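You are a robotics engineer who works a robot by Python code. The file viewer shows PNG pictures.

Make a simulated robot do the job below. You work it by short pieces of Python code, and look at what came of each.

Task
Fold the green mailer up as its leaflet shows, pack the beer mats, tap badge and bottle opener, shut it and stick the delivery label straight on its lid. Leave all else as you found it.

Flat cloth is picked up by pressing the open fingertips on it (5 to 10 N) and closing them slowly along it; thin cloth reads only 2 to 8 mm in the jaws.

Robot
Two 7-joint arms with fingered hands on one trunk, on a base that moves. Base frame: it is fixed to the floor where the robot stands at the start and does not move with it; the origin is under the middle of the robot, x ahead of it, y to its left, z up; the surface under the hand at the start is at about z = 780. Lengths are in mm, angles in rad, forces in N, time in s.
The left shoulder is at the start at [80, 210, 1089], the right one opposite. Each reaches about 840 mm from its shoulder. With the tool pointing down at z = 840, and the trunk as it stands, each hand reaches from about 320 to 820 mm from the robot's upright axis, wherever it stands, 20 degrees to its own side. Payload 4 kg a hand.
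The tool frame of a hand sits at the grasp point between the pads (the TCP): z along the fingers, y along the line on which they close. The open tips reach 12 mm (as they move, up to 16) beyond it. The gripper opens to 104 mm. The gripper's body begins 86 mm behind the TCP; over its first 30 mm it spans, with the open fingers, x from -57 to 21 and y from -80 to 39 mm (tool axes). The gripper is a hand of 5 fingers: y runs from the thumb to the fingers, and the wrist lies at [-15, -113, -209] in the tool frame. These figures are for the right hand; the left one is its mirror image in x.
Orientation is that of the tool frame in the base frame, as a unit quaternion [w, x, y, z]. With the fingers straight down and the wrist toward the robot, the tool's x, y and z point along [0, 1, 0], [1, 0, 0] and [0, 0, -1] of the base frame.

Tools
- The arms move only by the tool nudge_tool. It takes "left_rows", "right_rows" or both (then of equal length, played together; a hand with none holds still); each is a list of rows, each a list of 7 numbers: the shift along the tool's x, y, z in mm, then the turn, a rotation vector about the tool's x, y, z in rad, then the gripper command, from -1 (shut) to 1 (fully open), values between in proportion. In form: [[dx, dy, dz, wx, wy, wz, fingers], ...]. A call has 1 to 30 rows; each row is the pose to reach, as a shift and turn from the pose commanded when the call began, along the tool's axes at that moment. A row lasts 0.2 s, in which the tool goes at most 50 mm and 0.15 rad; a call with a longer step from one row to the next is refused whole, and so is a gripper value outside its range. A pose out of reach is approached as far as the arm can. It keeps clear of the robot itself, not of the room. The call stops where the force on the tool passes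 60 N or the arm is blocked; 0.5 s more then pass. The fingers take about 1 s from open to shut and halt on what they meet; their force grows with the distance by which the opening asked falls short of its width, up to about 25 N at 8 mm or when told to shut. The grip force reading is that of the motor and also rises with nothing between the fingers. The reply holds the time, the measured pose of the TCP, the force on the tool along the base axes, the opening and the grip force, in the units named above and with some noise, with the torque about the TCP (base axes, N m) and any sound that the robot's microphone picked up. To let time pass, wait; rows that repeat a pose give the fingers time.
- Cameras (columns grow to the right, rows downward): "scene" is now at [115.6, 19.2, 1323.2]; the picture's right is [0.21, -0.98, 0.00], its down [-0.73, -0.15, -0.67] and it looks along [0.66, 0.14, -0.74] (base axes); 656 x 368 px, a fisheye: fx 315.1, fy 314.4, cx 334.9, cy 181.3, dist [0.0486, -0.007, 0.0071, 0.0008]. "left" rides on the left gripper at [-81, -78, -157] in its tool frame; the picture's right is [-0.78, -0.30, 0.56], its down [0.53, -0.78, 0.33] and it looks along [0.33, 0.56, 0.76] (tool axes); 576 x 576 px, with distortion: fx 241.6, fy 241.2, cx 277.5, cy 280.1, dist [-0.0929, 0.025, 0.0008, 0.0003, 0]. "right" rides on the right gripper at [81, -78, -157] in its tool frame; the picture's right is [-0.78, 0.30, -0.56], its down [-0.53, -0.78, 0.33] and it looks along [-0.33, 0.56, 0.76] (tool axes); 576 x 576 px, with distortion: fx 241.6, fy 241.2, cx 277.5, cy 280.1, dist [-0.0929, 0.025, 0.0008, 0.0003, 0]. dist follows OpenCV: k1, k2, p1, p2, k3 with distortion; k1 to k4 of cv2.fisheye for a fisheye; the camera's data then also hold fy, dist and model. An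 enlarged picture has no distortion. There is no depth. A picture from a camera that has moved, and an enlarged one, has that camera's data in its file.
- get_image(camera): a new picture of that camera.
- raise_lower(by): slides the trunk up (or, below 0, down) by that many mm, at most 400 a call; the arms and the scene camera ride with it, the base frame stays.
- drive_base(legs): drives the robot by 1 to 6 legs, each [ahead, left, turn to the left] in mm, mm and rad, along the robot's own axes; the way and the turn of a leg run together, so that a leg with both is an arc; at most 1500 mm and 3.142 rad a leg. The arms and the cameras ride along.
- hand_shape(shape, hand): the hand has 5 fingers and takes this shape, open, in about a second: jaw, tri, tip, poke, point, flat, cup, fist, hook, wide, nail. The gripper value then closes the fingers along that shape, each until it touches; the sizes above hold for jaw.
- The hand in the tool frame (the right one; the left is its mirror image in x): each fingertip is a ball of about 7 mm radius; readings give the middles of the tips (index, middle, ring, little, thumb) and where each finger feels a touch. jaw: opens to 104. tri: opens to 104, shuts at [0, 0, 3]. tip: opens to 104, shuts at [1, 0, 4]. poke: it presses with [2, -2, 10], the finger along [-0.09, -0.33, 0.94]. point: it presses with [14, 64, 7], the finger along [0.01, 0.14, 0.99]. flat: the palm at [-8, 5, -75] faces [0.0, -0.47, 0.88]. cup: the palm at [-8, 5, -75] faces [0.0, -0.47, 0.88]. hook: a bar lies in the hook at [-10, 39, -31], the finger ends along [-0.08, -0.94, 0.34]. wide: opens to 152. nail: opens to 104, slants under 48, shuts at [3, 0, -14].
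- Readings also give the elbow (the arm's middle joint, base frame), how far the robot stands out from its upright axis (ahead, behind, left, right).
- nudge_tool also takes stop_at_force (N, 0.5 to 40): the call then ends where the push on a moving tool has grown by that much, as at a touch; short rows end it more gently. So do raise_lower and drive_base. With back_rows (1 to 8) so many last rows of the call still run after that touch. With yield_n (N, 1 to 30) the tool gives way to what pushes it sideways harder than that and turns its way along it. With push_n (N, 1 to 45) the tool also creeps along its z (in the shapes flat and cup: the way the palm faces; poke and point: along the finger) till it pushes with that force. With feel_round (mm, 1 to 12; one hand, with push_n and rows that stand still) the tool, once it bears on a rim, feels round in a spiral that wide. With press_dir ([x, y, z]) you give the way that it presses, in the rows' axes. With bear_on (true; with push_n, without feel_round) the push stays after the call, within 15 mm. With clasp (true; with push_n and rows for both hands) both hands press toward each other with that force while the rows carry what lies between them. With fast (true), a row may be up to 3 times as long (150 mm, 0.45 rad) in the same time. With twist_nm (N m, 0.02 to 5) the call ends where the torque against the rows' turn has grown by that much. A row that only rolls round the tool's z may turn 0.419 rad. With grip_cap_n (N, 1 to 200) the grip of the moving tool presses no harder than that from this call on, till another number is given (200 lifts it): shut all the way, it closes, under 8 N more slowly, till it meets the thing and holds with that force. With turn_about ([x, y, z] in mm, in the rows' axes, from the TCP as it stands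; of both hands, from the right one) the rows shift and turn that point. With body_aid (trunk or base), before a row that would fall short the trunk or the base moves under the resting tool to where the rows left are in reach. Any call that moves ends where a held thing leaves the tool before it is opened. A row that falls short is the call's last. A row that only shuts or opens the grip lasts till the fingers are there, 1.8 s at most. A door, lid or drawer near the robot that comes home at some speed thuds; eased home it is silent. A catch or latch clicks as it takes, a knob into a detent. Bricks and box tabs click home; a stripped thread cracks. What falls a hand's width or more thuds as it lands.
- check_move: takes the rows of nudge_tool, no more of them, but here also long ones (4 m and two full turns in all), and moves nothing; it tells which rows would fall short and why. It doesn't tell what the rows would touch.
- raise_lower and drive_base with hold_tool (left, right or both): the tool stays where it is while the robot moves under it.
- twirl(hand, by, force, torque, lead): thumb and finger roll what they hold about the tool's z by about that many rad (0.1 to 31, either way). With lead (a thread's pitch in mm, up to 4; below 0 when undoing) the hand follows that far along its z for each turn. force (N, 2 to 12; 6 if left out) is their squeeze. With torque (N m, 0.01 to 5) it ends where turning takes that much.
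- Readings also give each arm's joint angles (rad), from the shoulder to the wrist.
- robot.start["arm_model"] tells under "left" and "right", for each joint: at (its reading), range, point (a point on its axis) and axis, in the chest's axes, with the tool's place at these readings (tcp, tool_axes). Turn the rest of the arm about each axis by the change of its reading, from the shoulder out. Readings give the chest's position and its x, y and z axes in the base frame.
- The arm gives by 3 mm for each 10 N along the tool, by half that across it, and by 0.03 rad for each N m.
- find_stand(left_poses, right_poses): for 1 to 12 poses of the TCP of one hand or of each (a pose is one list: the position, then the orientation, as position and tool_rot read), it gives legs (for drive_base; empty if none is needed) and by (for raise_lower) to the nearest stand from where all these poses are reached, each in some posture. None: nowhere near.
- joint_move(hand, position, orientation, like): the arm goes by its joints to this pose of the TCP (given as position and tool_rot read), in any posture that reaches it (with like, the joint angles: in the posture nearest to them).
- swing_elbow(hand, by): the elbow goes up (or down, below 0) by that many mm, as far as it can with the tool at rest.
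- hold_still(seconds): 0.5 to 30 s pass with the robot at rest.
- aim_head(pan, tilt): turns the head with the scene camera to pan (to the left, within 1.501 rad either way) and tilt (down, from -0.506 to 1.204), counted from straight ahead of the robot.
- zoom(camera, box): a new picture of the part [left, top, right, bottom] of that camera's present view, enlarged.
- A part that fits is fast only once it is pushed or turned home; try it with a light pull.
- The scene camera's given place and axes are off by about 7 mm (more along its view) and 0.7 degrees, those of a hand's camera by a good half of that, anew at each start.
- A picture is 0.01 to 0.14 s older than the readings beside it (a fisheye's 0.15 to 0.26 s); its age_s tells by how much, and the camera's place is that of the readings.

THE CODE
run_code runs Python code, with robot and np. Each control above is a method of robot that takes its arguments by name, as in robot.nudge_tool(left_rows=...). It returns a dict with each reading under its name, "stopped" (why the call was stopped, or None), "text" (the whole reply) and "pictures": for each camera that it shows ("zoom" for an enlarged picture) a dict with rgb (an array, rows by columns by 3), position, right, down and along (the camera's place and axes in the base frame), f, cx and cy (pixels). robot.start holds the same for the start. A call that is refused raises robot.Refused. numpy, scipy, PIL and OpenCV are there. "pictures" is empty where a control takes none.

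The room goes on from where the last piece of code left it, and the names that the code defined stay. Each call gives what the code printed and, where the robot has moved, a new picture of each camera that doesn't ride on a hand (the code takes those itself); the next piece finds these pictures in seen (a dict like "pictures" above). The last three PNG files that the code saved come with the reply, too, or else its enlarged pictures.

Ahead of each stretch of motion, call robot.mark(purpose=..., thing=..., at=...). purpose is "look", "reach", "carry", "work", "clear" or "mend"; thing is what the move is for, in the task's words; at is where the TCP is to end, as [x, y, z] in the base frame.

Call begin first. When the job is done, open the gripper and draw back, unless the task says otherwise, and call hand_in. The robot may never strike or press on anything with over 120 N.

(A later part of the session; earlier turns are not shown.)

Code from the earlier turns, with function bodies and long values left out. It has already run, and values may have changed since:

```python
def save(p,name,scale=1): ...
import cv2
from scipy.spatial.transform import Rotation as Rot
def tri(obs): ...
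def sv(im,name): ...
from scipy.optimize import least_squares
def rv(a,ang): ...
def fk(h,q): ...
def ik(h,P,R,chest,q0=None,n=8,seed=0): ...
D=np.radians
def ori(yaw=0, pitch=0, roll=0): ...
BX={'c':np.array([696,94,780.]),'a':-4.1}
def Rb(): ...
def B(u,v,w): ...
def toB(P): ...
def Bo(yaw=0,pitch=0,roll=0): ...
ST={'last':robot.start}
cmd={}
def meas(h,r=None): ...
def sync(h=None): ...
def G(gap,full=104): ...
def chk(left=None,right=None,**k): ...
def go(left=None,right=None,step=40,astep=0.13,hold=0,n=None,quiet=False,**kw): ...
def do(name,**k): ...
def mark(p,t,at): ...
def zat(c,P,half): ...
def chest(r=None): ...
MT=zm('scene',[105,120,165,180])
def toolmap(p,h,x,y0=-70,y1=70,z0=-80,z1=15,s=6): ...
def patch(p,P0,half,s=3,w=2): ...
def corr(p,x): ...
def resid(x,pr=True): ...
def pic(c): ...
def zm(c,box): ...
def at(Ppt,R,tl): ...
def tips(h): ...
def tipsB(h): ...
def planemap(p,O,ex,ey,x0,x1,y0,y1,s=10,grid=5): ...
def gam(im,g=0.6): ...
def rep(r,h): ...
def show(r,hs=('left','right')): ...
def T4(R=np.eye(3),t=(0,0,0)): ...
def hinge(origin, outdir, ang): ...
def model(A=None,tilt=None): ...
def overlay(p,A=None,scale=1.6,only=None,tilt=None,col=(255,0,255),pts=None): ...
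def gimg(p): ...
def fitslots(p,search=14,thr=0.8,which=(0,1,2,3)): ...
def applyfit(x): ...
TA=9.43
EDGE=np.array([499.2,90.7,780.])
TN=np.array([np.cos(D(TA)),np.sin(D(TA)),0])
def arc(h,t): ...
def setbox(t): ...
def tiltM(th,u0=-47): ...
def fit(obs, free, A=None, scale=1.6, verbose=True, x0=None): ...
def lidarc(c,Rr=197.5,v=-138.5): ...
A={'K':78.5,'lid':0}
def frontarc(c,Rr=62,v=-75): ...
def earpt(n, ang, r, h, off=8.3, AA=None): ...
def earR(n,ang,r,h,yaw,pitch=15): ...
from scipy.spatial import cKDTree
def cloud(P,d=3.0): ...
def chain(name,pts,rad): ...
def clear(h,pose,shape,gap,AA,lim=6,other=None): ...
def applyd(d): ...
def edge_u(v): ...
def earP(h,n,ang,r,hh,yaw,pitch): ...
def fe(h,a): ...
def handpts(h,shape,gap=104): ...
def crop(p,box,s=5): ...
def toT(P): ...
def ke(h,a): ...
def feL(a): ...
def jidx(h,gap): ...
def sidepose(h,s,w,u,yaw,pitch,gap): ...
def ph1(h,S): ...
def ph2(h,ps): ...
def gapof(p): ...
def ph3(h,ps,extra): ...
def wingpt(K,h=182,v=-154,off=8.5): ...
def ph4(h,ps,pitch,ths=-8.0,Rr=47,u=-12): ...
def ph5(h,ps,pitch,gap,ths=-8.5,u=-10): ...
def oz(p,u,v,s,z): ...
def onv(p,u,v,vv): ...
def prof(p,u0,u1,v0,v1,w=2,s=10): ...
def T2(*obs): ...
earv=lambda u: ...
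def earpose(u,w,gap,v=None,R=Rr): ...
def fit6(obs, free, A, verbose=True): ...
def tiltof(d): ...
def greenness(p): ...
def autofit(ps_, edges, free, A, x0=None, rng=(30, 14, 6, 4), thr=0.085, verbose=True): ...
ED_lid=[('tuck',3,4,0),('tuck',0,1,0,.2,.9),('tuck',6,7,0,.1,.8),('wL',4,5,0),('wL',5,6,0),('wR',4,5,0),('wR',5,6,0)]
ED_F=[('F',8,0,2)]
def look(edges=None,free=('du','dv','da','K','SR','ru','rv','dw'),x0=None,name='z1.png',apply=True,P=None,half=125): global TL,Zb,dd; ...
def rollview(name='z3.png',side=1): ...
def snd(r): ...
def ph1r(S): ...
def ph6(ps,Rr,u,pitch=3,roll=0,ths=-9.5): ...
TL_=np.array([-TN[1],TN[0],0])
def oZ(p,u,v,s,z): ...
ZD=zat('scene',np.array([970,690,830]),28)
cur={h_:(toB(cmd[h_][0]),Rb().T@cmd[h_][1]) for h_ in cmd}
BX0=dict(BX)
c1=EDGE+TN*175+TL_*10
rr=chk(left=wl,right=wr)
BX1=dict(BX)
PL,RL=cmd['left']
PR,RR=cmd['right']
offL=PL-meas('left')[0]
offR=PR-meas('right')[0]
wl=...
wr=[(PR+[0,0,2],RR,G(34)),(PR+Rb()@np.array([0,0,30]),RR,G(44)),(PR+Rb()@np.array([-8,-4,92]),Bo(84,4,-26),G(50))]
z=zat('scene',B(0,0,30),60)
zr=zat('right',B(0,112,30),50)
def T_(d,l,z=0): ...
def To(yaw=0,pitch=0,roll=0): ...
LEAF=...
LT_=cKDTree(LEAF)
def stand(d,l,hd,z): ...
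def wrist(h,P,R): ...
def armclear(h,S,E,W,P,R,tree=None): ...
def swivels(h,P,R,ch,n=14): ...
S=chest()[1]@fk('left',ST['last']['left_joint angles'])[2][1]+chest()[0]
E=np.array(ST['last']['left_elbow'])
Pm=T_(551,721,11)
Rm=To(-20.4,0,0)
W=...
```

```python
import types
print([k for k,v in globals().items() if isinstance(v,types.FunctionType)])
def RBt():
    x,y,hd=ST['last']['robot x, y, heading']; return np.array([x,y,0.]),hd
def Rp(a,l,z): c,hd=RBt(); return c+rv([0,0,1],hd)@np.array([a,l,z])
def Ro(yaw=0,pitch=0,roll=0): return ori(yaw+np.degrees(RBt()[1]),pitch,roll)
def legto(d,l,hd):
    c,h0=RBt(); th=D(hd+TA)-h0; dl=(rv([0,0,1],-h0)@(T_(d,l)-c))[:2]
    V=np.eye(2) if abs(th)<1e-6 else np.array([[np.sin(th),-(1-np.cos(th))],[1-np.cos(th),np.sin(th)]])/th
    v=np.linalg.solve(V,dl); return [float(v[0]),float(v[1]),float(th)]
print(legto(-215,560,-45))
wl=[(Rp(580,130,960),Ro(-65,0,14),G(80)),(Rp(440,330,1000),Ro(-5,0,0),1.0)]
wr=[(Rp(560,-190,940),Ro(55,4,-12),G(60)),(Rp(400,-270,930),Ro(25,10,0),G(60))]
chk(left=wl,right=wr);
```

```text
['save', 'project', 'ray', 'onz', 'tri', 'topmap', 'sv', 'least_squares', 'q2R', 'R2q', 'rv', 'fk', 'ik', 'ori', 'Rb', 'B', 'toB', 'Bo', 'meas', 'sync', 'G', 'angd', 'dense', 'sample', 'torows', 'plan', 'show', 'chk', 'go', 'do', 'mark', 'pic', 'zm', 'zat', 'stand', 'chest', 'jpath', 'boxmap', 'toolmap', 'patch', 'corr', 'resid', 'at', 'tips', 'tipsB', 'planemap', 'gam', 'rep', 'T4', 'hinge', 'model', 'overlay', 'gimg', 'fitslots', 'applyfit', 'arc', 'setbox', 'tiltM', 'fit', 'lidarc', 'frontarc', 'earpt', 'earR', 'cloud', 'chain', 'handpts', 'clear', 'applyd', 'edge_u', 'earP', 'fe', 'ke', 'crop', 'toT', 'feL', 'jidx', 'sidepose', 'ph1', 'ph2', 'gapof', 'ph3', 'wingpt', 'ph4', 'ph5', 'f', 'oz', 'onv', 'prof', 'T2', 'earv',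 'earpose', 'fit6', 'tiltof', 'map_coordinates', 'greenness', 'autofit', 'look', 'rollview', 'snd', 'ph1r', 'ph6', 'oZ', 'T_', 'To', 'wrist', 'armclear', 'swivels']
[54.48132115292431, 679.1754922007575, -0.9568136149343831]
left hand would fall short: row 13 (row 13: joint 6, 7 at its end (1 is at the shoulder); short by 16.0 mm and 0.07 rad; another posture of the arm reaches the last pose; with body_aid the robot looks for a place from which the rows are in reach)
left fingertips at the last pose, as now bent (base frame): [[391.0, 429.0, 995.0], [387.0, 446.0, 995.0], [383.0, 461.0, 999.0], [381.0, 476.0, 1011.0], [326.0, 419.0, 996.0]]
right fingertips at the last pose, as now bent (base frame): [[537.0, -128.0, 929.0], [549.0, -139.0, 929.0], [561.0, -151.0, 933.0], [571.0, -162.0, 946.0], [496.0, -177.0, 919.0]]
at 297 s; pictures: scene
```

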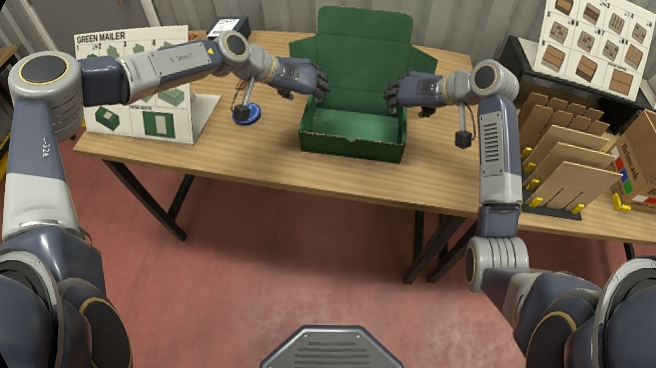

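```python
def elbowat(S,W,a,h):
    Lr=np.linalg.norm(W-S); ax=(W-S)/Lr; up=np.array([0,0,1.])-ax*ax[2]; up/=np.linalg.norm(up); side=np.cross(up,ax)*(1 if h=='left' else -1)
    x=(300**2-305**2+Lr**2)/(2*Lr); rr_=np.sqrt(max(300**2-x**2,0)); return S+ax*x+rr_*(up*np.cos(D(a))+side*np.sin(D(a)))
def swivel(h,r=None):
    r=r or ST['last']; ch=chest(r); S=ch[1]@fk(h,r[h+'_joint angles'])[2][1]+ch[0]; W=wrist(h,*meas(h,r)); E=np.array(r[h+'_elbow'])
    ax=(W-S)/np.linalg.norm(W-S); up=np.array([0,0,1.])-ax*ax[2]; up/=np.linalg.norm(up); side=np.cross(up,ax)*(1 if h=='left' else -1)
    return round(float(np.degrees(np.arctan2((E-S)@side,(E-S)@up))))
def iks(h,P,R,ch,a,q0):
    cp,cR=ch; Pc=cR.T@(P-cp); Rc=cR.T@R; S=cR@fk(h,q0)[2][1]+cp; Ec=cR.T@(elbowat(S,wrist(h,P,R),a,h)-cp)
    def res(q):
        p,r,pts=fk(h,q); return np.concatenate([p-Pc,200*Rot.from_matrix(r.T@Rc).as_rotvec(),0.3*(pts[3]-Ec)])
    o=least_squares(res,q0,max_nfev=80); return np.round(o.x,2),round(float(np.linalg.norm(o.fun[:6])))
qL=np.array(ST['last']['left_joint angles']); print(swivel('left'),swivel('right'))
S1=(-215,560,-45,1298); S2=(-320,150,-10,1200)
tests={'mats':(Pm,Rm,S1),'matsHi':(T_(500,700,250),To(-20,10),S1),'over':(T_(330,600,340),To(-30,25),S1),'place':(B(0,52,14),Bo(0,0),S2),'place-90':(B(15,30,14),Bo(-90,0),S2),'badge':(T_(206,317,11),To(0),S2),'badge-45':(T_(206,317,11),To(-45),S2),'opener+70':(T_(340,378,11),To(70),S2),'opener-80':(T_(340,378,11),To(-80),S2)}
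for n,(P,R,st) in tests.items():
    ch=stand(*st); print(n)
    for a in (30,60,90,130):
        q,e=iks('left',P,R,ch,a,np.array([0.8,1.4,-2.0,0.9,-0.8,0.9,2.2])); S=ch[1]@fk('left',q)[2][1]+ch[0]; W=wrist('left',P,R)
        print('   ',a,q.tolist(),e,armclear('left',S,elbowat(S,W,a,'left'),W,P,R))
```

```text
64 171
mats
    30 [1.2, 1.27, -2.68, 0.59, 0.33, 0.29, 1.84] 1 [133, 94, 171]
    60 [1.32, 1.17, -2.22, 0.59, -0.65, 0.31, 2.35] 1 [97, 65, 171]
    90 [1.39, 1.04, -1.75, 0.59, -1.36, 0.44, 2.57] 1 [56, 25, 171]
    130 [1.35, 0.84, -1.06, 0.59, -1.99, 0.63, 2.53] 1 [23, -23, 171]
matsHi
    30 [1.47, 2.03, -2.57, 1.54, -1.57, -0.1, 3.83] 0 [289, 174, 171]
    60 [1.73, 1.77, -2.1, 1.54, -1.69, 0.26, 3.57] 0 [273, 173, 171]
    90 [1.85, 1.42, -1.72, 1.54, -1.9, 0.61, 3.39] 0 [198, 142, 171]
    130 [1.79, 0.94, -1.18, 1.54, -2.2, 1.04, 3.09] 0 [91, 61, 171]
over
    30 [1.8, 2.37, -2.37, 2.34, -0.79, -0.57, 2.88] 1 [290, 172, 71]
    60 [2.12, 1.96, -1.98, 2.34, -0.07, -0.35, 1.86] 1 [290, 172, 71]
    90 [2.26, 1.5, -1.75, 2.34, -2.39, 0.53, 3.89] 1 [281, 172, 71]
    130 [2.3, 0.86, -1.49, 2.34, -2.22, 1.02, 3.28] 1 [189, 149, 71]
place
    30 [-0.26, 1.72, -2.67, 1.43, 1.11, -0.78, 2.31] 0 [277, 266, 302]
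    60 [0.0, 1.51, -2.26, 1.43, 0.86, -1.06, 2.07] 0 [172, 177, 302]
    90 [0.17, 1.21, -1.9, 1.43, 0.56, -1.29, 1.79] 0 [109, 114, 302]
    130 [0.21, 0.76, -1.39, 1.43, 0.12, -1.44, 1.36] 0 [119, 124, 302]
place-90
    30 [0.01, 1.64, -2.66, 1.09, 0.37, 0.45, 1.44] 0 [207, 164, 211]
    60 [0.22, 1.46, -2.22, 1.09, -0.62, 0.49, 2.03] 0 [140, 116, 211]
    90 [0.33, 1.22, -1.79, 1.09, -1.3, 0.71, 2.31] 0 [108, 89, 211]
    130 [0.3, 0.86, -1.17, 1.09, -1.89, 1.06, 2.29] 0 [111, 98, 211]
badge
    30 [0.54, 1.76, -2.7, 1.72, 0.33, -0.6, 2.39] 0 [228, 74, 51]
    60 [0.86, 1.52, -2.34, 1.72, 0.45, -0.75, 1.81] 0 [207, 74, 51]
    90 [1.09, 1.2, -2.04, 1.72, 0.43, -0.93, 1.33] 0 [214, 74, 51]
    130 [1.28, 0.69, -1.69, 1.72, -2.87, 1.11, 3.89] 0 [229, 74, 51]
badge-45
    30 [0.72, 1.74, -2.69, 1.54, -1.72, -0.17, 3.58] 0 [238, 4, -7]
    60 [1.01, 1.51, -2.29, 1.54, -1.48, 0.21, 2.97] 0 [232, 4, -7]
    90 [1.21, 1.2, -1.95, 1.54, -1.8, 0.57, 2.91] 0 [238, 4, -7]
    130 [1.29, 0.73, -1.49, 1.54, -2.13, 1.01, 2.65] 0 [231, 4, -7]
opener+70
    30 [0.24, 1.54, -2.66, 0.8, -1.43, 1.04, 5.22] 1 [162, 58, 47]
    60 [0.39, 1.41, -2.19, 0.8, -1.91, 1.24, 5.2] 1 [132, 31, 47]
    90 [0.47, 1.22, -1.73, 0.8, -2.37, 1.41, 5.09] 1 [118, 20, 47]
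    130 [0.42, 0.95, -1.05, 0.8, -2.99, 1.53, 4.85] 1 [111, 30, 47]
opener-80
    30 [0.49, 1.3, -2.63, 0.16, 0.14, 1.27, 1.27] 2 [125, -35, -19]
    60 [0.52, 1.27, -2.12, 0.16, -0.39, 1.27, 1.32] 2 [126, -40, -19]
    90 [0.53, 1.23, -1.6, 0.16, -0.93, 1.3, 1.35] 2 [124, -40, -19]
    130 [0.51, 1.17, -0.89, 0.16, -1.63, 1.35, 1.37] 2 [116, -44, -19]
at 297 s; pictures: none, as the robot has not moved
```

```python
ch=stand(*S1)
for roll,pit in ((0,0),(0,-12),(12,0)):
  for a in (35,50,65):
    q=np.array([1.25,1.22,-2.45,0.59,-0.1,0.28,2.05]); row=[]
    for z in (11,50,100,160,230,300):
        q,e=iks('left',T_(551,721,z),To(-20.4,pit*min(z/150,1),roll),ch,a,q); row.append(q.tolist())
    print(roll,pit,a,row[0],row[2],row[3],row[5])
for pit in (20,35):
  for a in (35,50,65):
    q=np.array([1.25,1.22,-2.45,0.59,-0.1,0.28,2.05]); row=[]
    for z in (11,50,100,160,230,300):
        q,e=iks('left',T_(551,721,z),To(-20.4,pit*z/300,0),ch,a,q); row.append(q.tolist())
    print('pitch',pit,a,row[0],row[2],row[3],row[5])
```

```text
0 0 35 [1.22, 1.26, -2.61, 0.59, 0.16, 0.28, 1.93] [1.3, 1.54, -2.59, 0.91, -0.09, 0.24, 2.23] [1.33, 1.7, -2.56, 1.04, -0.26, 0.27, 2.43] [1.4, 2.02, -2.45, 1.17, -0.38, 0.47, 2.65]
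0 0 50 [1.28, 1.21, -2.38, 0.59, -0.34, 0.29, 2.2] [1.39, 1.47, -2.36, 0.91, -0.73, 0.28, 2.64] [1.43, 1.62, -2.32, 1.04, -0.84, 0.34, 2.8] [1.51, 1.92, -2.19, 1.17, -0.81, 0.55, 2.89]
0 0 65 [1.33, 1.15, -2.15, 0.59, -0.79, 0.33, 2.41] [1.46, 1.38, -2.14, 0.91, -1.16, 0.38, 2.85] [1.51, 1.51, -2.1, 1.04, -1.23, 0.45, 2.97] [1.58, 1.79, -1.95, 1.17, -1.14, 0.67, 3.03]
0 -12 35 [1.21, 1.26, -2.61, 0.57, 0.1, 0.29, 2.0] [1.23, 1.53, -2.58, 0.78, -0.41, 0.43, 2.56] [1.23, 1.67, -2.55, 0.84, -0.51, 0.58, 2.71] [1.28, 1.97, -2.47, 0.95, -0.5, 0.79, 2.77]
0 -12 50 [1.27, 1.21, -2.38, 0.57, -0.39, 0.31, 2.25] [1.31, 1.46, -2.34, 0.78, -0.82, 0.48, 2.75] [1.31, 1.6, -2.31, 0.84, -0.87, 0.65, 2.85] [1.37, 1.88, -2.21, 0.95, -0.82, 0.86, 2.9]
0 -12 65 [1.32, 1.16, -2.14, 0.57, -0.82, 0.35, 2.43] [1.37, 1.38, -2.11, 0.78, -1.15, 0.57, 2.86] [1.37, 1.51, -2.07, 0.84, -1.17, 0.74, 2.93] [1.43, 1.78, -1.96, 0.95, -1.1, 0.96, 2.99]
12 0 35 [1.18, 1.3, -2.62, 0.75, 1.39, -0.05, 0.63] [1.25, 1.57, -2.6, 1.04, 1.34, -0.13, 0.72] [1.29, 1.74, -2.56, 1.17, 1.6, -0.18, 0.49] [1.37, 2.06, -2.43, 1.3, 2.15, -0.37, 0.02]
12 0 50 [1.26, 1.25, -2.4, 0.75, 1.34, -0.14, 0.43] [1.36, 1.49, -2.37, 1.04, 1.28, -0.26, 0.55] [1.4, 1.64, -2.33, 1.17, 1.41, -0.33, 0.45] [1.48, 1.95, -2.18, 1.3, 1.81, -0.52, 0.16]
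12 0 65 [1.33, 1.18, -2.19, 0.75, -1.9, 0.23, 3.43] [1.44, 1.39, -2.16, 1.04, -1.96, 0.38, 3.55] [1.49, 1.53, -2.11, 1.17, -1.87, 0.47, 3.51] [1.56, 1.81, -1.94, 1.3, -1.57, 0.67, 3.34]
pitch 20 35 [1.22, 1.26, -2.61, 0.6, 0.22, 0.27, 1.87] [1.35, 1.53, -2.6, 0.98, 0.72, 0.16, 1.39] [1.41, 1.68, -2.58, 1.16, 1.06, 0.15, 1.07] [1.55, 2.0, -2.47, 1.41, 1.28, 0.19, 0.92]
pitch 20 50 [1.29, 1.21, -2.38, 0.6, -0.3, 0.27, 2.15] [1.44, 1.45, -2.38, 0.98, -0.34, 0.14, 2.23] [1.52, 1.59, -2.35, 1.16, -0.3, 0.09, 2.22] [1.68, 1.88, -2.22, 1.41, 0.06, 0.07, 1.95]
pitch 20 65 [1.34, 1.15, -2.15, 0.6, -0.77, 0.31, 2.38] [1.52, 1.36, -2.16, 0.98, -1.09, 0.22, 2.76] [1.61, 1.48, -2.13, 1.16, -1.24, 0.2, 2.95] [1.77, 1.73, -2.0, 1.41, -1.26, 0.19, 3.07]
pitch 35 35 [1.23, 1.26, -2.61, 0.6, 0.27, 0.26, 1.82] [1.38, 1.51, -2.61, 1.02, 1.34, 0.21, 0.74] [1.46, 1.65, -2.59, 1.2, 1.71, 0.3, 0.38] [1.61, 1.91, -2.52, 1.48, 1.9, 0.52, 0.21]
pitch 35 50 [1.29, 1.21, -2.38, 0.6, -0.26, 0.26, 2.12] [1.48, 1.44, -2.39, 1.02, 0.69, 0.1, 1.18] [1.57, 1.56, -2.37, 1.2, 1.52, 0.15, 0.35] [1.74, 1.79, -2.29, 1.48, 1.81, 0.35, 0.1]
pitch 35 65 [1.35, 1.15, -2.15, 0.6, -0.75, 0.3, 2.36] [1.57, 1.34, -2.18, 1.02, -0.82, 0.11, 2.46] [1.67, 1.44, -2.16, 1.2, -0.05, 0.02, 1.7] [1.85, 1.65, -2.08, 1.48, 1.75, 0.18, -0.04]
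at 297 s; pictures: none, as the robot has not moved
```

```python
wl=[(Rp(590,140,965),Ro(-80,0,14),G(80)),(Rp(490,340,1010),Ro(-50,0,0),1.0)]
wr=[(Rp(560,-190,940),Ro(55,4,-12),G(60)),(Rp(420,-270,930),Ro(25,10,0),G(60))]
rr=chk(left=wl,right=wr)
if 'every row' in rr['text']:
    mark('reach','beer mats',T_(551,721,11))
    r=go(left=wl,right=wr,step=45); print(swivel('left'),swivel('right'))
    r=do('raise_lower',by=135); show(r); print(r['chest position'],r['stands out'],swivel('left'))
    for h_ in ('left','right'): print(h_,toT(meas(h_)[0]),toT(r[h_+'_elbow']))
```

```text
every row is in reach
left fingertips at the last pose, as now bent (base frame): [[427.0, 432.0, 1005.0], [435.0, 446.0, 1005.0], [444.0, 460.0, 1009.0], [453.0, 472.0, 1021.0], [374.0, 470.0, 1006.0]]
right fingertips at the last pose, as now bent (base frame): [[556.0, -121.0, 929.0], [568.0, -133.0, 929.0], [580.0, -145.0, 933.0], [590.0, -155.0, 946.0], [515.0, -170.0, 919.0]]
t 300.5 stopped: 
  left B [-207.9  366.8  228.1] F_B [-0.1 -0.3  0.2] T [0.01, -0.02, 0.02] gap 101.7 gf 0.0 elbow [  10.  483. 1228.] q [ 1.33  1.78 -1.61  1.48 -0.88  1.09  2.29]
   touch None meanF None idx,thumb [-168.8  324.3  226.1] [-253.3  405.8  226.1] []
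  right B [-180.8 -249.   149.3] F_B [1.  0.3 0.5] T [0.03, 0.03, 0.01] gap 58.8 gf 0.1 elbow [ 269. -222.  876.] q [ 0.53  0.33  0.04  2.12  0.69 -1.85 -0.61]
   touch None meanF None idx,thumb [-152.8 -223.2  151.8] [-211.4 -269.   140.4] []
80 180
t 302.7 stopped: 
  left B [-206.5  365.9  362. ] F_B [ 0.4 -0.9 -0.9] T [0.03, -0.04, 0.02] gap 101.7 gf 0.0 elbow [   9.  485. 1360.] q [ 1.33  1.79 -1.61  1.48 -0.87  1.09  2.29]
   touch None meanF None idx,thumb [-167.5  323.4  360. ] [-252.   404.9  360. ] []
  right B [-180.3 -249.1  283.7] F_B [-1.  -0.2 -0.3] T [0.01, 0.01, -0.02] gap 58.8 gf 0.0 elbow [ 271. -218. 1006.] q [ 0.54  0.34  0.04  2.12  0.69 -1.86 -0.6 ]
   touch None meanF None idx,thumb [-152.4 -223.3  286.2] [-210.9 -269.1  274.8] []
[53.8, -28.9, 1295.3] [565.0, 270.0, 560.0, 399.0] 80
left [-37.  373.1 362. ] [-418.9  469.3  579.9]
right [   3.2 -241.2  283.7] [-275.7 -267.3  225.5]
at 303 s; pictures: scene
```

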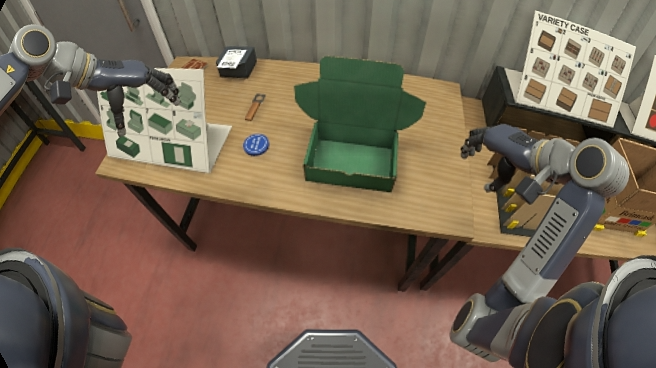

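```python
V1=dict(badge=zat('scene',T_(206,317,6),28),opener=zat('scene',T_(370,376,6),28),label=zat('scene',T_(540,513,70),28),box=zat('scene',B(0,0,90),110),full=pic('scene'))
print(autofit([V1['box']],ED_lid+ED_F,['du','dv','da','K'],A))
leg=legto(-215,560,-45); print(leg)
mark('reach','beer mats',T_(551,721,11))
r=do('drive_base',legs=[leg]); show(r)
c,hd=RBt(); print(toT(c),np.degrees(hd)-TA,r['chest position'])
for h_ in ('left','right'): print(h_,toT(meas(h_)[0]),toT(r[h_+'_elbow']))
pl=pic('left'); save(pl,'l.png',1.5)
```

```text
{'du': 0.3, 'dv': -0.0, 'da': 0.0, 'K': 86.9} n [57] of 57 med 0.12
{'du': 0.3, 'dv': -0.0, 'da': 0.0, 'K': 86.9}
[54.48132115292431, 679.1754922007575, -0.9568136149343831]
t 306.9 stopped: 
  left B [203.4 441.4 364.8] F_B [-0.1 -0.7 -0.5] T [0.03, 0.01, 0.0] gap 101.7 gf 0.1 elbow [ 584.  940. 1361.] q [ 1.33  1.79 -1.61  1.48 -0.87  1.09  2.29]
   touch None meanF None idx,thumb [191.8 384.9 362.7] [208.4 501.1 362.9] []
  right B [-281.2   61.2  284.3] F_B [ 0.3 -0.7  0.9] T [-0.01, 0.0, -0.02] gap 58.8 gf 0.0 elbow [ 174.  316. 1006.] q [ 0.54  0.34  0.04  2.12  0.69 -1.86 -0.6 ]
   touch None meanF None idx,thumb [-244.    53.8  286.9] [-315.4   74.3  275.4] []
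   {'cut short': 'leg 1'}
[-217.1  558.7 -780. ] -44.552312841519466 [195.6, 602.3, 1296.0]
left [371.1 457.9 364.8] [223.2 823.9 581. ]
right [-104.8   66.8  284.3] [-283.7  275.6  225.8]
at 307 s; pictures: scene, l.png
```

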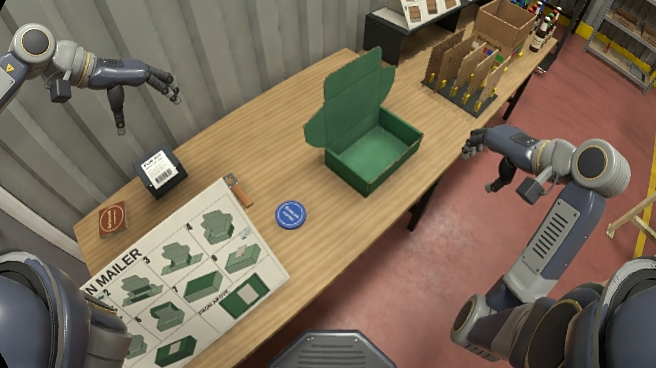

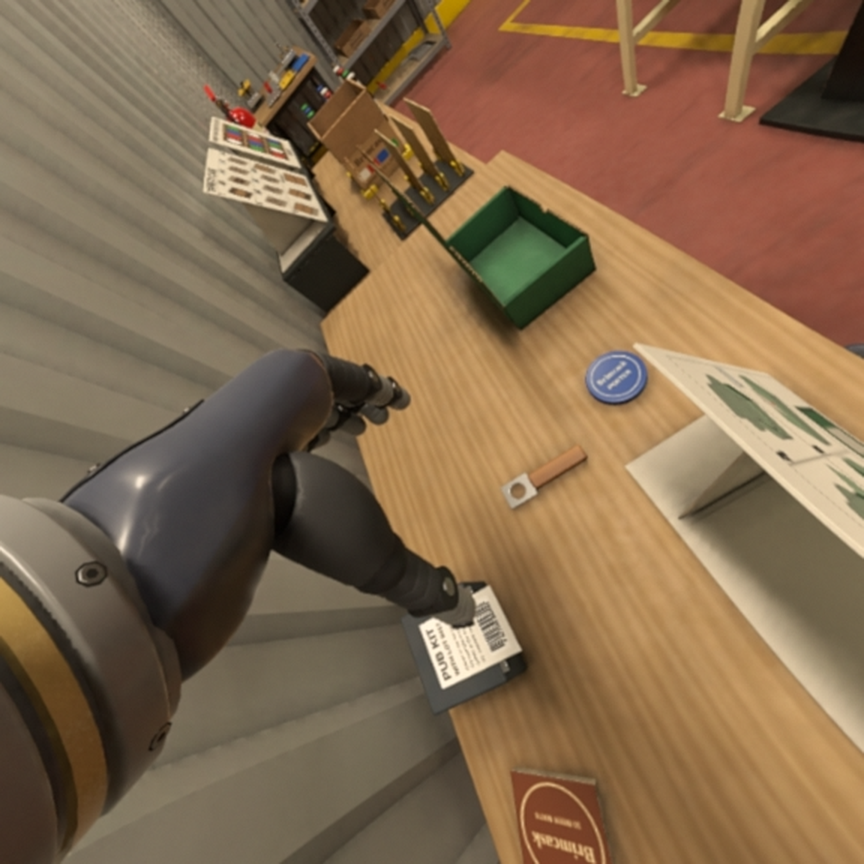

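```python
print([l for l in r['text'].split('\n') if not l.startswith(('left_','right_'))])
V2=dict(mats=zat('scene',T_(551,721,10),30),label=zat('scene',T_(540,513,70),34),opener=zat('scene',T_(370,376,6),28),badge=zat('scene',T_(206,317,6),28),box=zat('scene',B(0,0,90),90),full=pic('scene'))
V2L=dict(label=zat('left',T_(540,513,70),60),opener=zat('left',T_(370,376,6),40),badge=zat('left',T_(206,317,6),30),mats=zat('left',T_(551,700,10),70),full=pic('left'))
print(autofit([V2['box']],ED_lid,['du','dv','da'],A))
save(V2['mats'],'z1.png',1.4); save(V2['label'],'z2.png',1.4); save(V2L['label'],'z3.png',1.6)
```

```text
['t: 306.9', 'trunk travel left (down, up): [-671.0, 169.0]', 'robot x, y, heading: [193.5, 606.3, -0.613]', 'stands out: [566.0, 270.0, 559.0, 400.0]', 'chest position: [195.6, 602.3, 1296.0]', 'chest axes: [[0.8182, -0.5749, -0.002], [0.5749, 0.8182, 0.0], [0.0016, -0.0012, 1.0]]', 'head pan, tilt: [0.0, 1.0]', 'cut short: leg 1']
{'du': 2.0, 'dv': -2.6, 'da': 0.1} n [38] of 38 med 0.53
{'du': 2.0, 'dv': -2.6, 'da': 0.1}
at 307 s; pictures: z1.png, z2.png, z3.png
```

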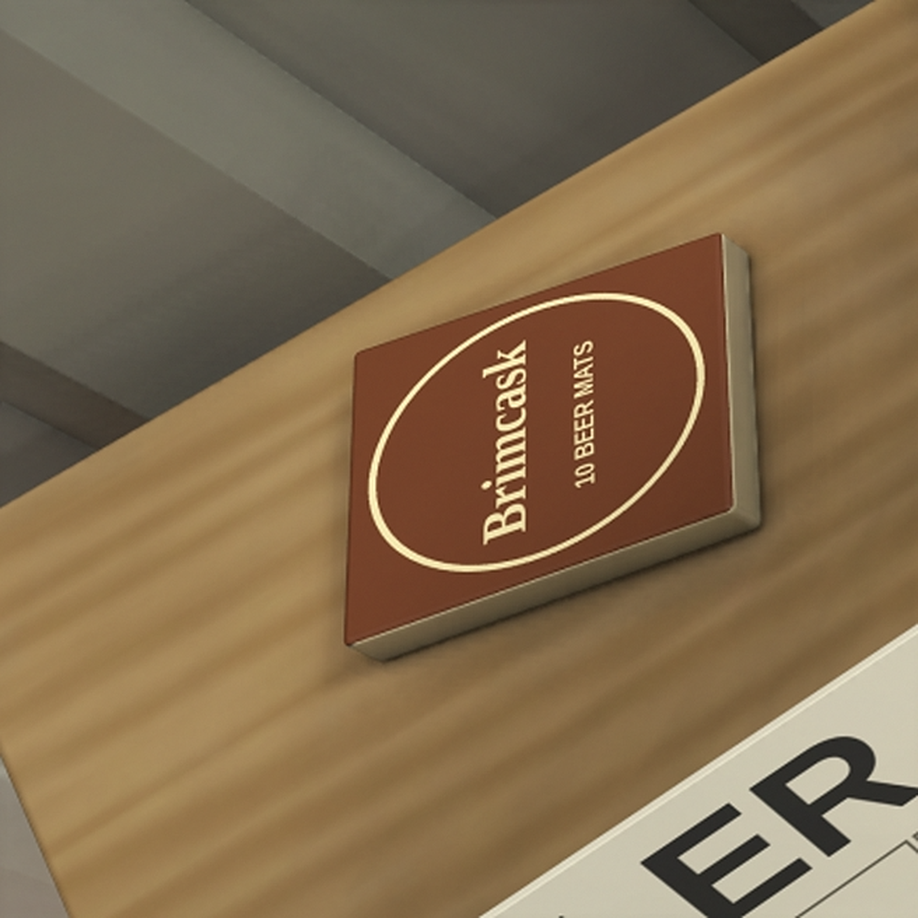

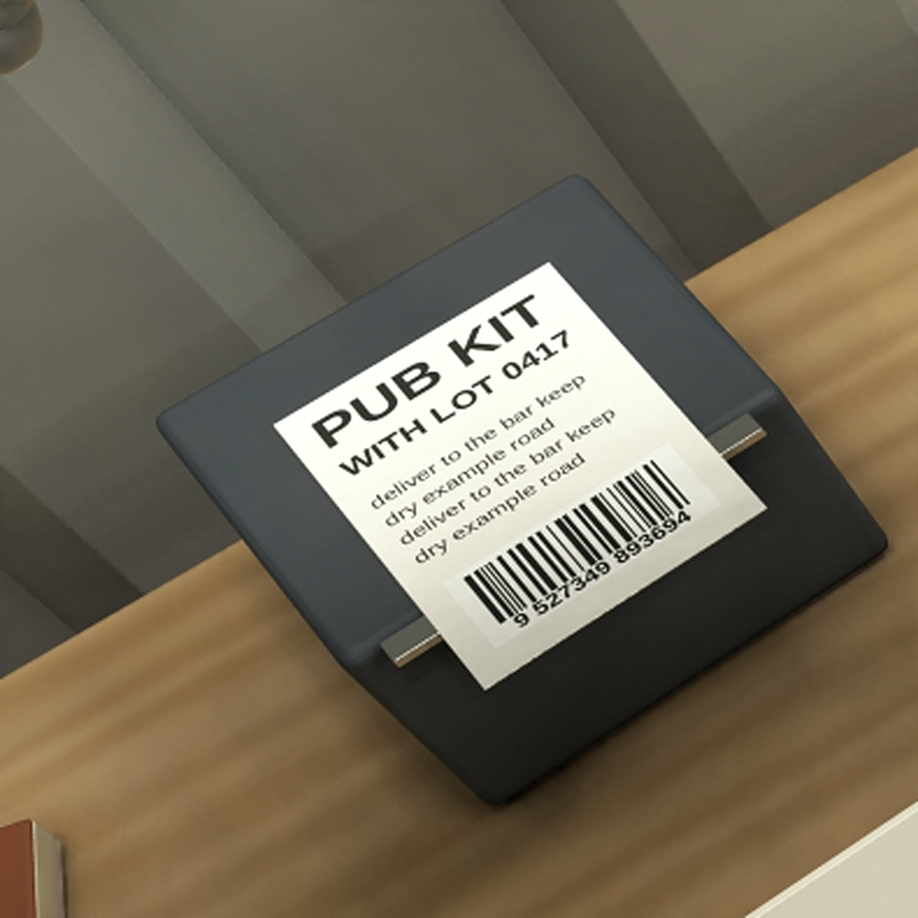

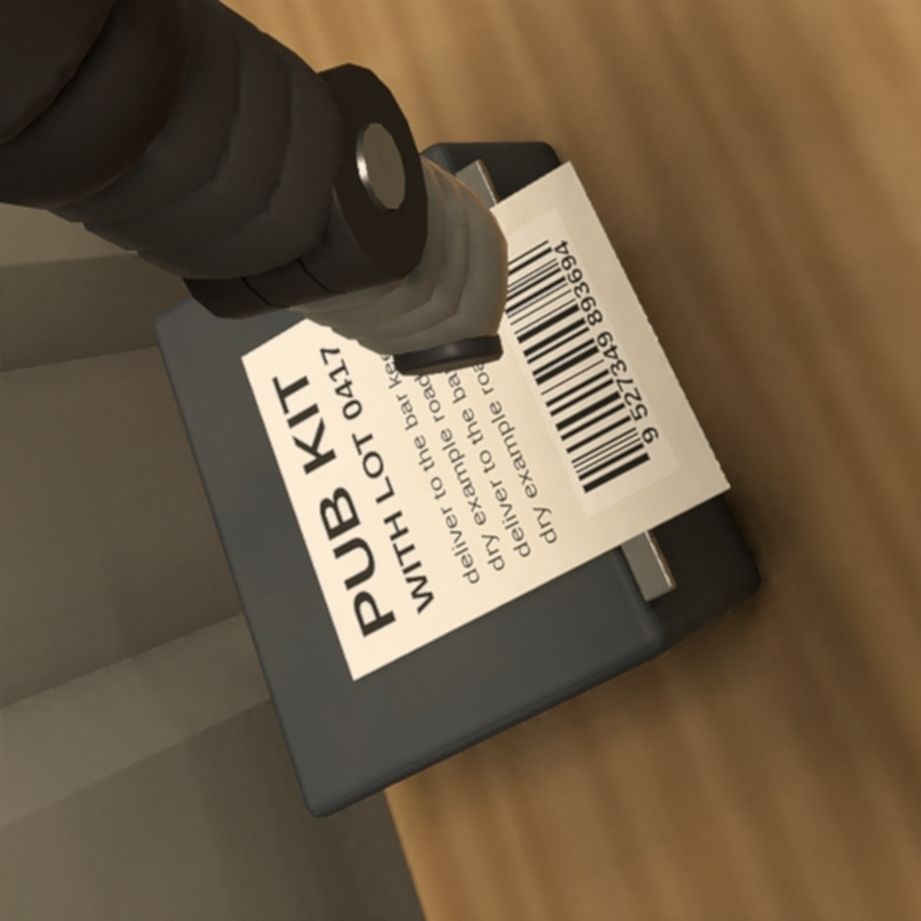

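```python
def TT(*obs):
    P,e=tri([(p,(u+.5)/s-.5,(v+.5)/s-.5) for p,u,v,s in obs]); return toT(P).round(1),e
M2=V2['mats']
print('mat corners',TT((M2,345,645,1.4),(MT,178,461,1.2)),TT((M2,356,353,1.4),(MT,403,289,1.2)),TT((M2,722,234,1.4),(MT,624,344,1.2)))
for hh in (12,14,16):
    C=[toT(oZ(M2,u,v,1.4,780+hh)) for u,v in[(345,645),(356,353),(722,234),(733,508)]]; print(hh,np.round(C).tolist(),np.mean(C,0).round(1),[round(float(np.linalg.norm(C[i]-C[i-1])),1) for i in range(4)],[round(float(np.degrees(np.arctan2(*(C[i]-C[i-1])[[1,0]]))),1) for i in range(4)])
print('bottom',toT(oZ(M2,386,661,1.4,780)),toT(oZ(M2,762,526,1.4,780)),'table back',toT(oZ(M2,0,508,1.4,780)),toT(oZ(M2,877,0,1.4,780)))
La,Lb=V2['label'],V2L['label']
for n,a,b,c in [('FL',(484,689),(729,489),(204,528)),('FR',(766,508),(570,162),(452,551)),('BL',(274,424),(353,680),(344,332)),('BR',(550,263),None,(577,351))]:
    print(n,TT(*([(La,*a,1.4),(ZD,*c,1.3)]+([(Lb,*b,1.6)] if b else []))),TT((La,*a,1.4),(ZD,*c,1.3)))
print('blade L',TT((La,397,663,1.4),(Lb,676,590,1.6)),'R',TT((La,764,429,1.4),(Lb,479,161,1.6)))
print('disp front-left bottom',toT(oZ(La,497,806,1.4,780)),'front-right',toT(oZ(La,888,546,1.4,780)))
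print('wall', toT(V2L['full']['position']))
save(V2L['full'],'l.png',1.6)
```

```text
mat corners (array([507.9, 768.1,  23.7]), [1.9, 1.9]) (array([596.4, 737.8,  22.1]), [1.8, 1.8]) (array([566.2, 651.1,  20.9]), [1.8, 1.8])
12 [[516.0, 773.0, 12.0], [604.0, 741.0, 12.0], [573.0, 653.0, 12.0], [485.0, 684.0, 12.0]] [544.6 712.9  12. ] [93.6, 93.7, 93.7, 92.8] [70.7, -19.5, -109.9, 160.4]
14 [[514.0, 772.0, 14.0], [602.0, 741.0, 14.0], [571.0, 653.0, 14.0], [483.0, 684.0, 14.0]] [542.7 712.3  14. ] [93.3, 93.4, 93.4, 92.6] [70.7, -19.5, -109.9, 160.4]
16 [[512.0, 771.0, 16.0], [600.0, 740.0, 16.0], [569.0, 652.0, 16.0], [482.0, 683.0, 16.0]] [540.8 711.7  16. ] [93.1, 93.2, 93.2, 92.3] [70.7, -19.5, -109.9, 160.4]
bottom [515.  771.2   0. ] [484.9 684.1   0. ] table back [633.9 831.8   0. ] [634.9 589.7   0. ]
FL (array([472.7, 546. ,  73.8]), [1.0, 0.7, 0.7]) (array([470.3, 545. ,  75.4]), [0.3, 0.3])
FR (array([475.1, 470. ,  73.7]), [0.8, 0.5, 0.6]) (array([473.3, 469.4,  74.9]), [0.2, 0.2])
BL (array([585.9, 549.2,  74.5]), [1.4, 1.1, 1.1]) (array([582.5, 547.9,  76.4]), [0.6, 0.6])
BR (array([584.9, 472.3,  76.4]), [0.1, 0.1]) (array([584.9, 472.3,  76.4]), [0.1, 0.1])
blade L (array([498. , 558.5,  69.6]), [1.0, 1.0]) R (array([501.5, 458.1,  69.6]), [0.7, 0.7])
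disp front-left bottom [504.5 565.8  -0. ] front-right [508.8 449.3   0. ]
wall [294.4 544.1 515.4]
at 307 s; pictures: l.png
```

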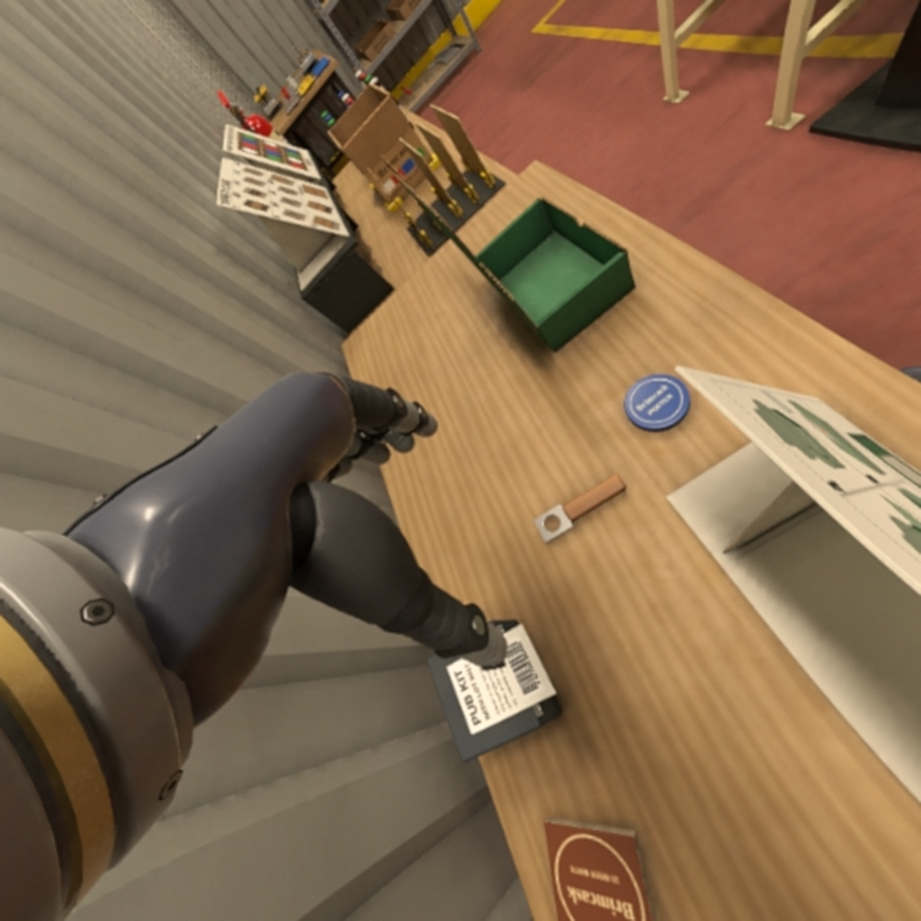

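```python
def lclear(h='left',r=None):
    r=r or ST['last']; ch=chest(r); S=ch[1]@fk(h,r[h+'_joint angles'])[2][1]+ch[0]; P,R=meas(h,r)
    print(h,'swivel',swivel(h,r),'clear',armclear(h,S,np.array(r[h+'_elbow']),wrist(h,P,R),P,R),'T',toT(P).round(1),'chest z',r['chest position'][2])
MC=np.array([544,712.6]); MY=-19.5
way=[(T_(480,620,310),To(-60,0,0),1.0),(T_(535,708,200),To(-30,0,0),1.0),(T_(*MC,130),To(MY,0,0),1.0)]
rr=chk(left=way+[(T_(*MC,11),To(MY,0,0),1.0)])
if 'every row' in rr['text']:
    mark('reach','beer mats',T_(*MC,11))
    r=go(left=way,step=40); lclear()
    Z=zat('left',T_(*MC,13),110); save(Z,'z1.png',1.6)
```

```text
every row is in reach
left fingertips at the last pose, as now bent (base frame): [[976.0, 867.0, 787.0], [980.0, 884.0, 786.0], [983.0, 900.0, 790.0], [980.0, 915.0, 807.0], [861.0, 893.0, 788.0]]
t 310.0 stopped: 
  left B [384.4 692.3 129.8] F_B [-0.2 -0.2  0.3] T [0.02, 0.0, 0.02] gap 101.7 gf 0.0 elbow [ 565.  967. 1289.] q [ 1.46  1.52 -2.22  1.04 -1.15  0.35  3.  ]
   touch None meanF None idx,thumb [435.9 666.3 127.4] [328.1 712.8 128.3] []
left swivel 59 clear [190, 141, 187] T [546.4 712.8 129.8] chest z 1292.1
at 310 s; pictures: scene, z1.png
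```

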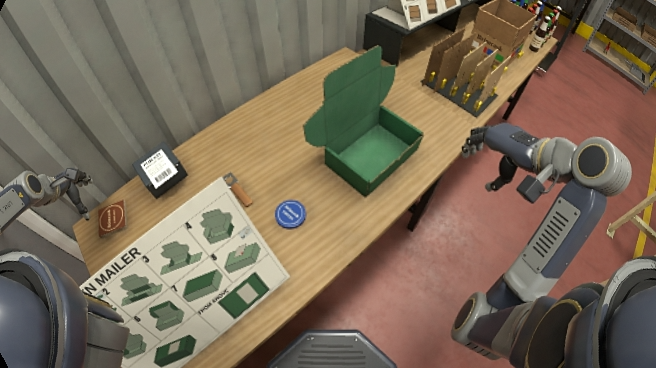

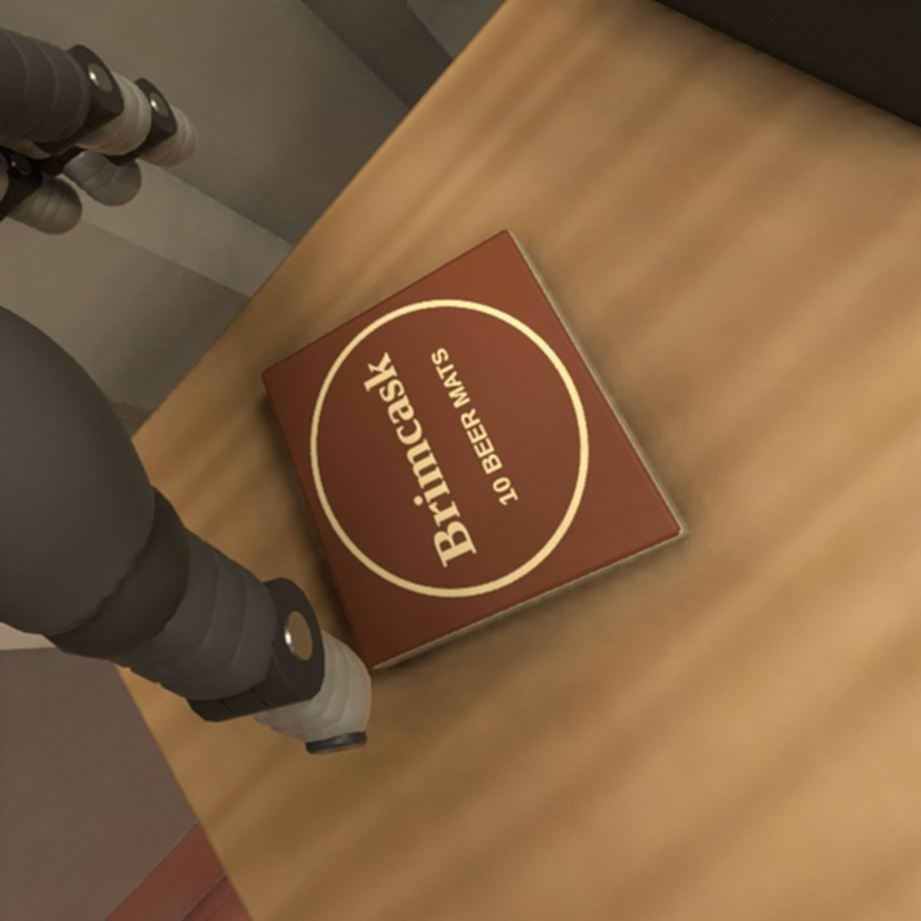

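```python
print(TT((Z,262,378,1.6),(M2,356,353,1.4)),TT((Z,508,230,1.6),(M2,722,234,1.4)),TT((Z,680,531,1.6),(M2,733,508,1.4)))
for hh in (11,13,15,17):
    C=[toT(oZ(Z,u,v,1.6,780+hh)) for u,v in[(369,668),(262,378),(508,230),(680,531)]]; print(hh,np.mean(C,0).round(1),[round(float(np.linalg.norm(C[i]-C[i-1])),1) for i in range(4)],[round(float(np.degrees(np.arctan2(*(C[i]-C[i-1])[[1,0]]))),1) for i in range(4)])
print(toT(Z['position']))
P,R=meas('left'); print(np.degrees(Rot.from_matrix(To(MY).T@R).as_rotvec()),[toT(t).round(1).tolist() for t in tips('left')])
```

```text
(array([604. , 741.9,  12.5]), [0.6, 0.6]) (array([574.8, 653.5,  10.1]), [0.3, 0.3]) (array([486.8, 684.8,  10.2]), [0.1, 0.1])
11 [545.8 713.4  11. ] [93.3, 92.7, 94.6, 93.3] [70.9, -18.8, -108.7, 160.3]
13 [545.1 713.   13. ] [92.6, 92.0, 93.9, 92.6] [70.9, -18.8, -108.7, 160.3]
15 [544.3 712.7  15. ] [91.9, 91.3, 93.3, 91.9] [70.9, -18.8, -108.7, 160.3]
17 [543.6 712.3  17. ] [91.2, 90.7, 92.6, 91.2] [70.9, -18.8, -108.7, 160.3]
[445.1 662.6 282.1]
[ 0.1 -0.2 -0.1] [[598.5, 688.0, 127.4], [605.5, 704.0, 125.7], [611.2, 719.1, 129.5], [611.1, 734.6, 146.5], [489.6, 732.0, 128.3]]
at 310 s; pictures: none, as the robot has not moved
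```

```python
sync('left')
MC=np.array([545.4,712.6]); Rg=To(-19.2,1.2,2.5)
r=go(left=[(T_(*MC,28),Rg,1.0)],step=30); lclear()
print([toT(t).round(1).tolist() for t in tips('left')])
ok=min(armclear('left',chest()[1]@fk('left',r['left_joint angles'])[2][1]+chest()[0],np.array(r['left_elbow']),wrist('left',*meas('left')),*meas('left')))>35
Z=zat('left',T_(*MC,13),130); save(Z,'z1.png',1.6)
err=toT(meas('left')[0])[:2]-MC; print(err,ok)
```

```text
t 311.4 stopped: 
  left B [381.5 692.7  28.3] F_B [ 0.2  0.1 -1.1] T [0.02, 0.05, -0.03] gap 101.7 gf 0.1 elbow [ 573.  946. 1206.] q [ 1.4   1.23 -2.2   0.81 -1.22  0.22  2.88]
   touch None meanF None idx,thumb [433.1 666.7  26.9] [325.3 713.3  25.3] []
left swivel 64 clear [106, 66, 158] T [543.5 713.1  28.3] chest z 1295.3
[[595.6, 688.2, 26.9], [602.7, 704.3, 26.1], [608.2, 719.3, 30.6], [607.6, 734.1, 48.2], [486.8, 732.4, 25.3]]
[-1.9  0.5] True
at 311 s; pictures: scene, z1.png
```

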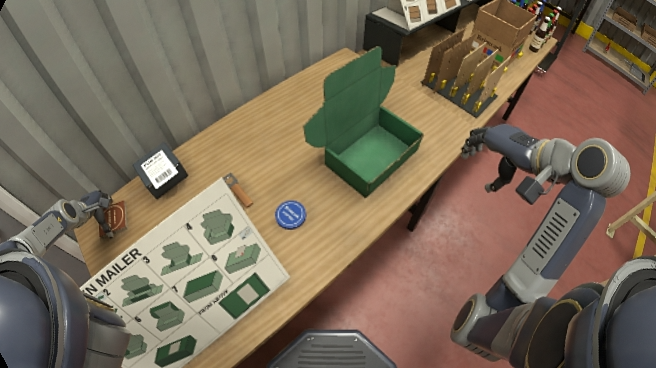

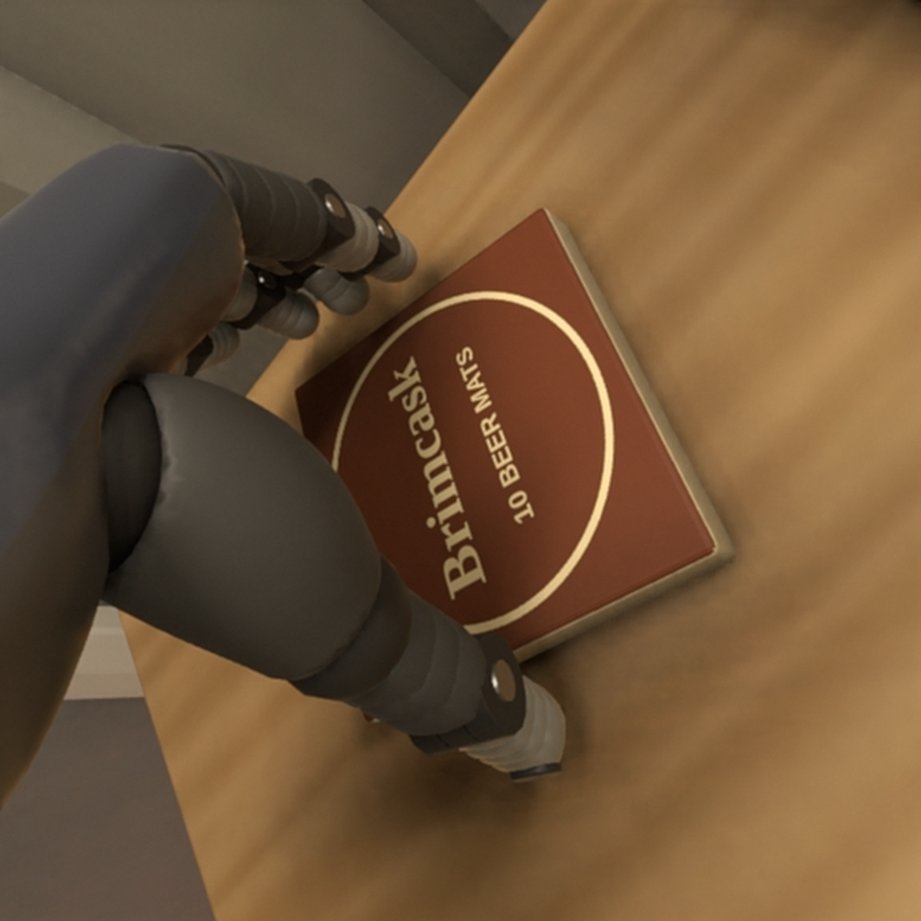

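```python
P,R=cmd['left']; P1=P+TN*2.4
r=go(left=[(P1-[0,0,6],R,1.0),(P1-[0,0,19],R,1.0)],n=4,stop_at_force=4); print([toT(t).round(1).tolist() for t in tips('left')])
zt=toT(meas('left')[0])[2]
if zt<14.5:
    P,R=cmd['left']
    r=go(left=[(P,R,-1)],n=1,hold=1,grip_cap_n=16); lclear(); print([toT(t).round(1).tolist() for t in tips('left')])
Z=zat('left',T_(*MC,13),130); save(Z,'z1.png',1.6)
```

```text
t 313.0 stopped: stopped in row 4 (left hand): the force on the tool changed by as much as was asked; the commanded pose now li
  left B [384.6 692.1  10.3] F_B [-0.4 -0.3  1.3] T [0.05, 0.02, 0.02] gap 96.9 gf 0.0 elbow [ 572.  934. 1187.] q [ 1.37  1.16 -2.12  0.71 -1.2   0.25  2.76]
   touch [None, [7.4, 62.3, 12.1], None, None, [-0.1, -59.4, 9.4]] meanF None idx,thumb [436.2 666.1   9. ] [328.4 713.2   8.1] []
[[598.8, 687.7, 9.0], [605.8, 703.3, 8.3], [611.4, 718.8, 12.7], [610.7, 733.6, 30.3], [489.9, 732.4, 8.1]]
t 313.9 stopped: 
  left B [384.7 691.9  10.6] F_B [ 0.4 -0.2  2.2] T [0.02, 0.12, 0.0] gap 90.6 gf 15.5 elbow [ 572.  936. 1186.] q [ 1.37  1.16 -2.12  0.71 -1.19  0.25  2.76]
   touch [[-6.6, 46.2, -3.2], [9.3, 47.6, 5.3], [27.6, 47.1, -0.1], None, [-0.8, -51.0, -0.2]] meanF [-0.1 -0.   1.6] idx,thumb [432.7 667.6   7.2] [333.6 711.5   6.8] []
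left swivel 68 clear [87, 52, 159] T [546.7 712.4  10.6] chest z 1295.3
[[595.2, 689.2, 7.2], [598.8, 705.4, 7.6], [606.1, 721.3, 13.2], [600.2, 738.1, 26.6], [495.2, 730.9, 6.8]]
at 314 s; pictures: scene, z1.png
```

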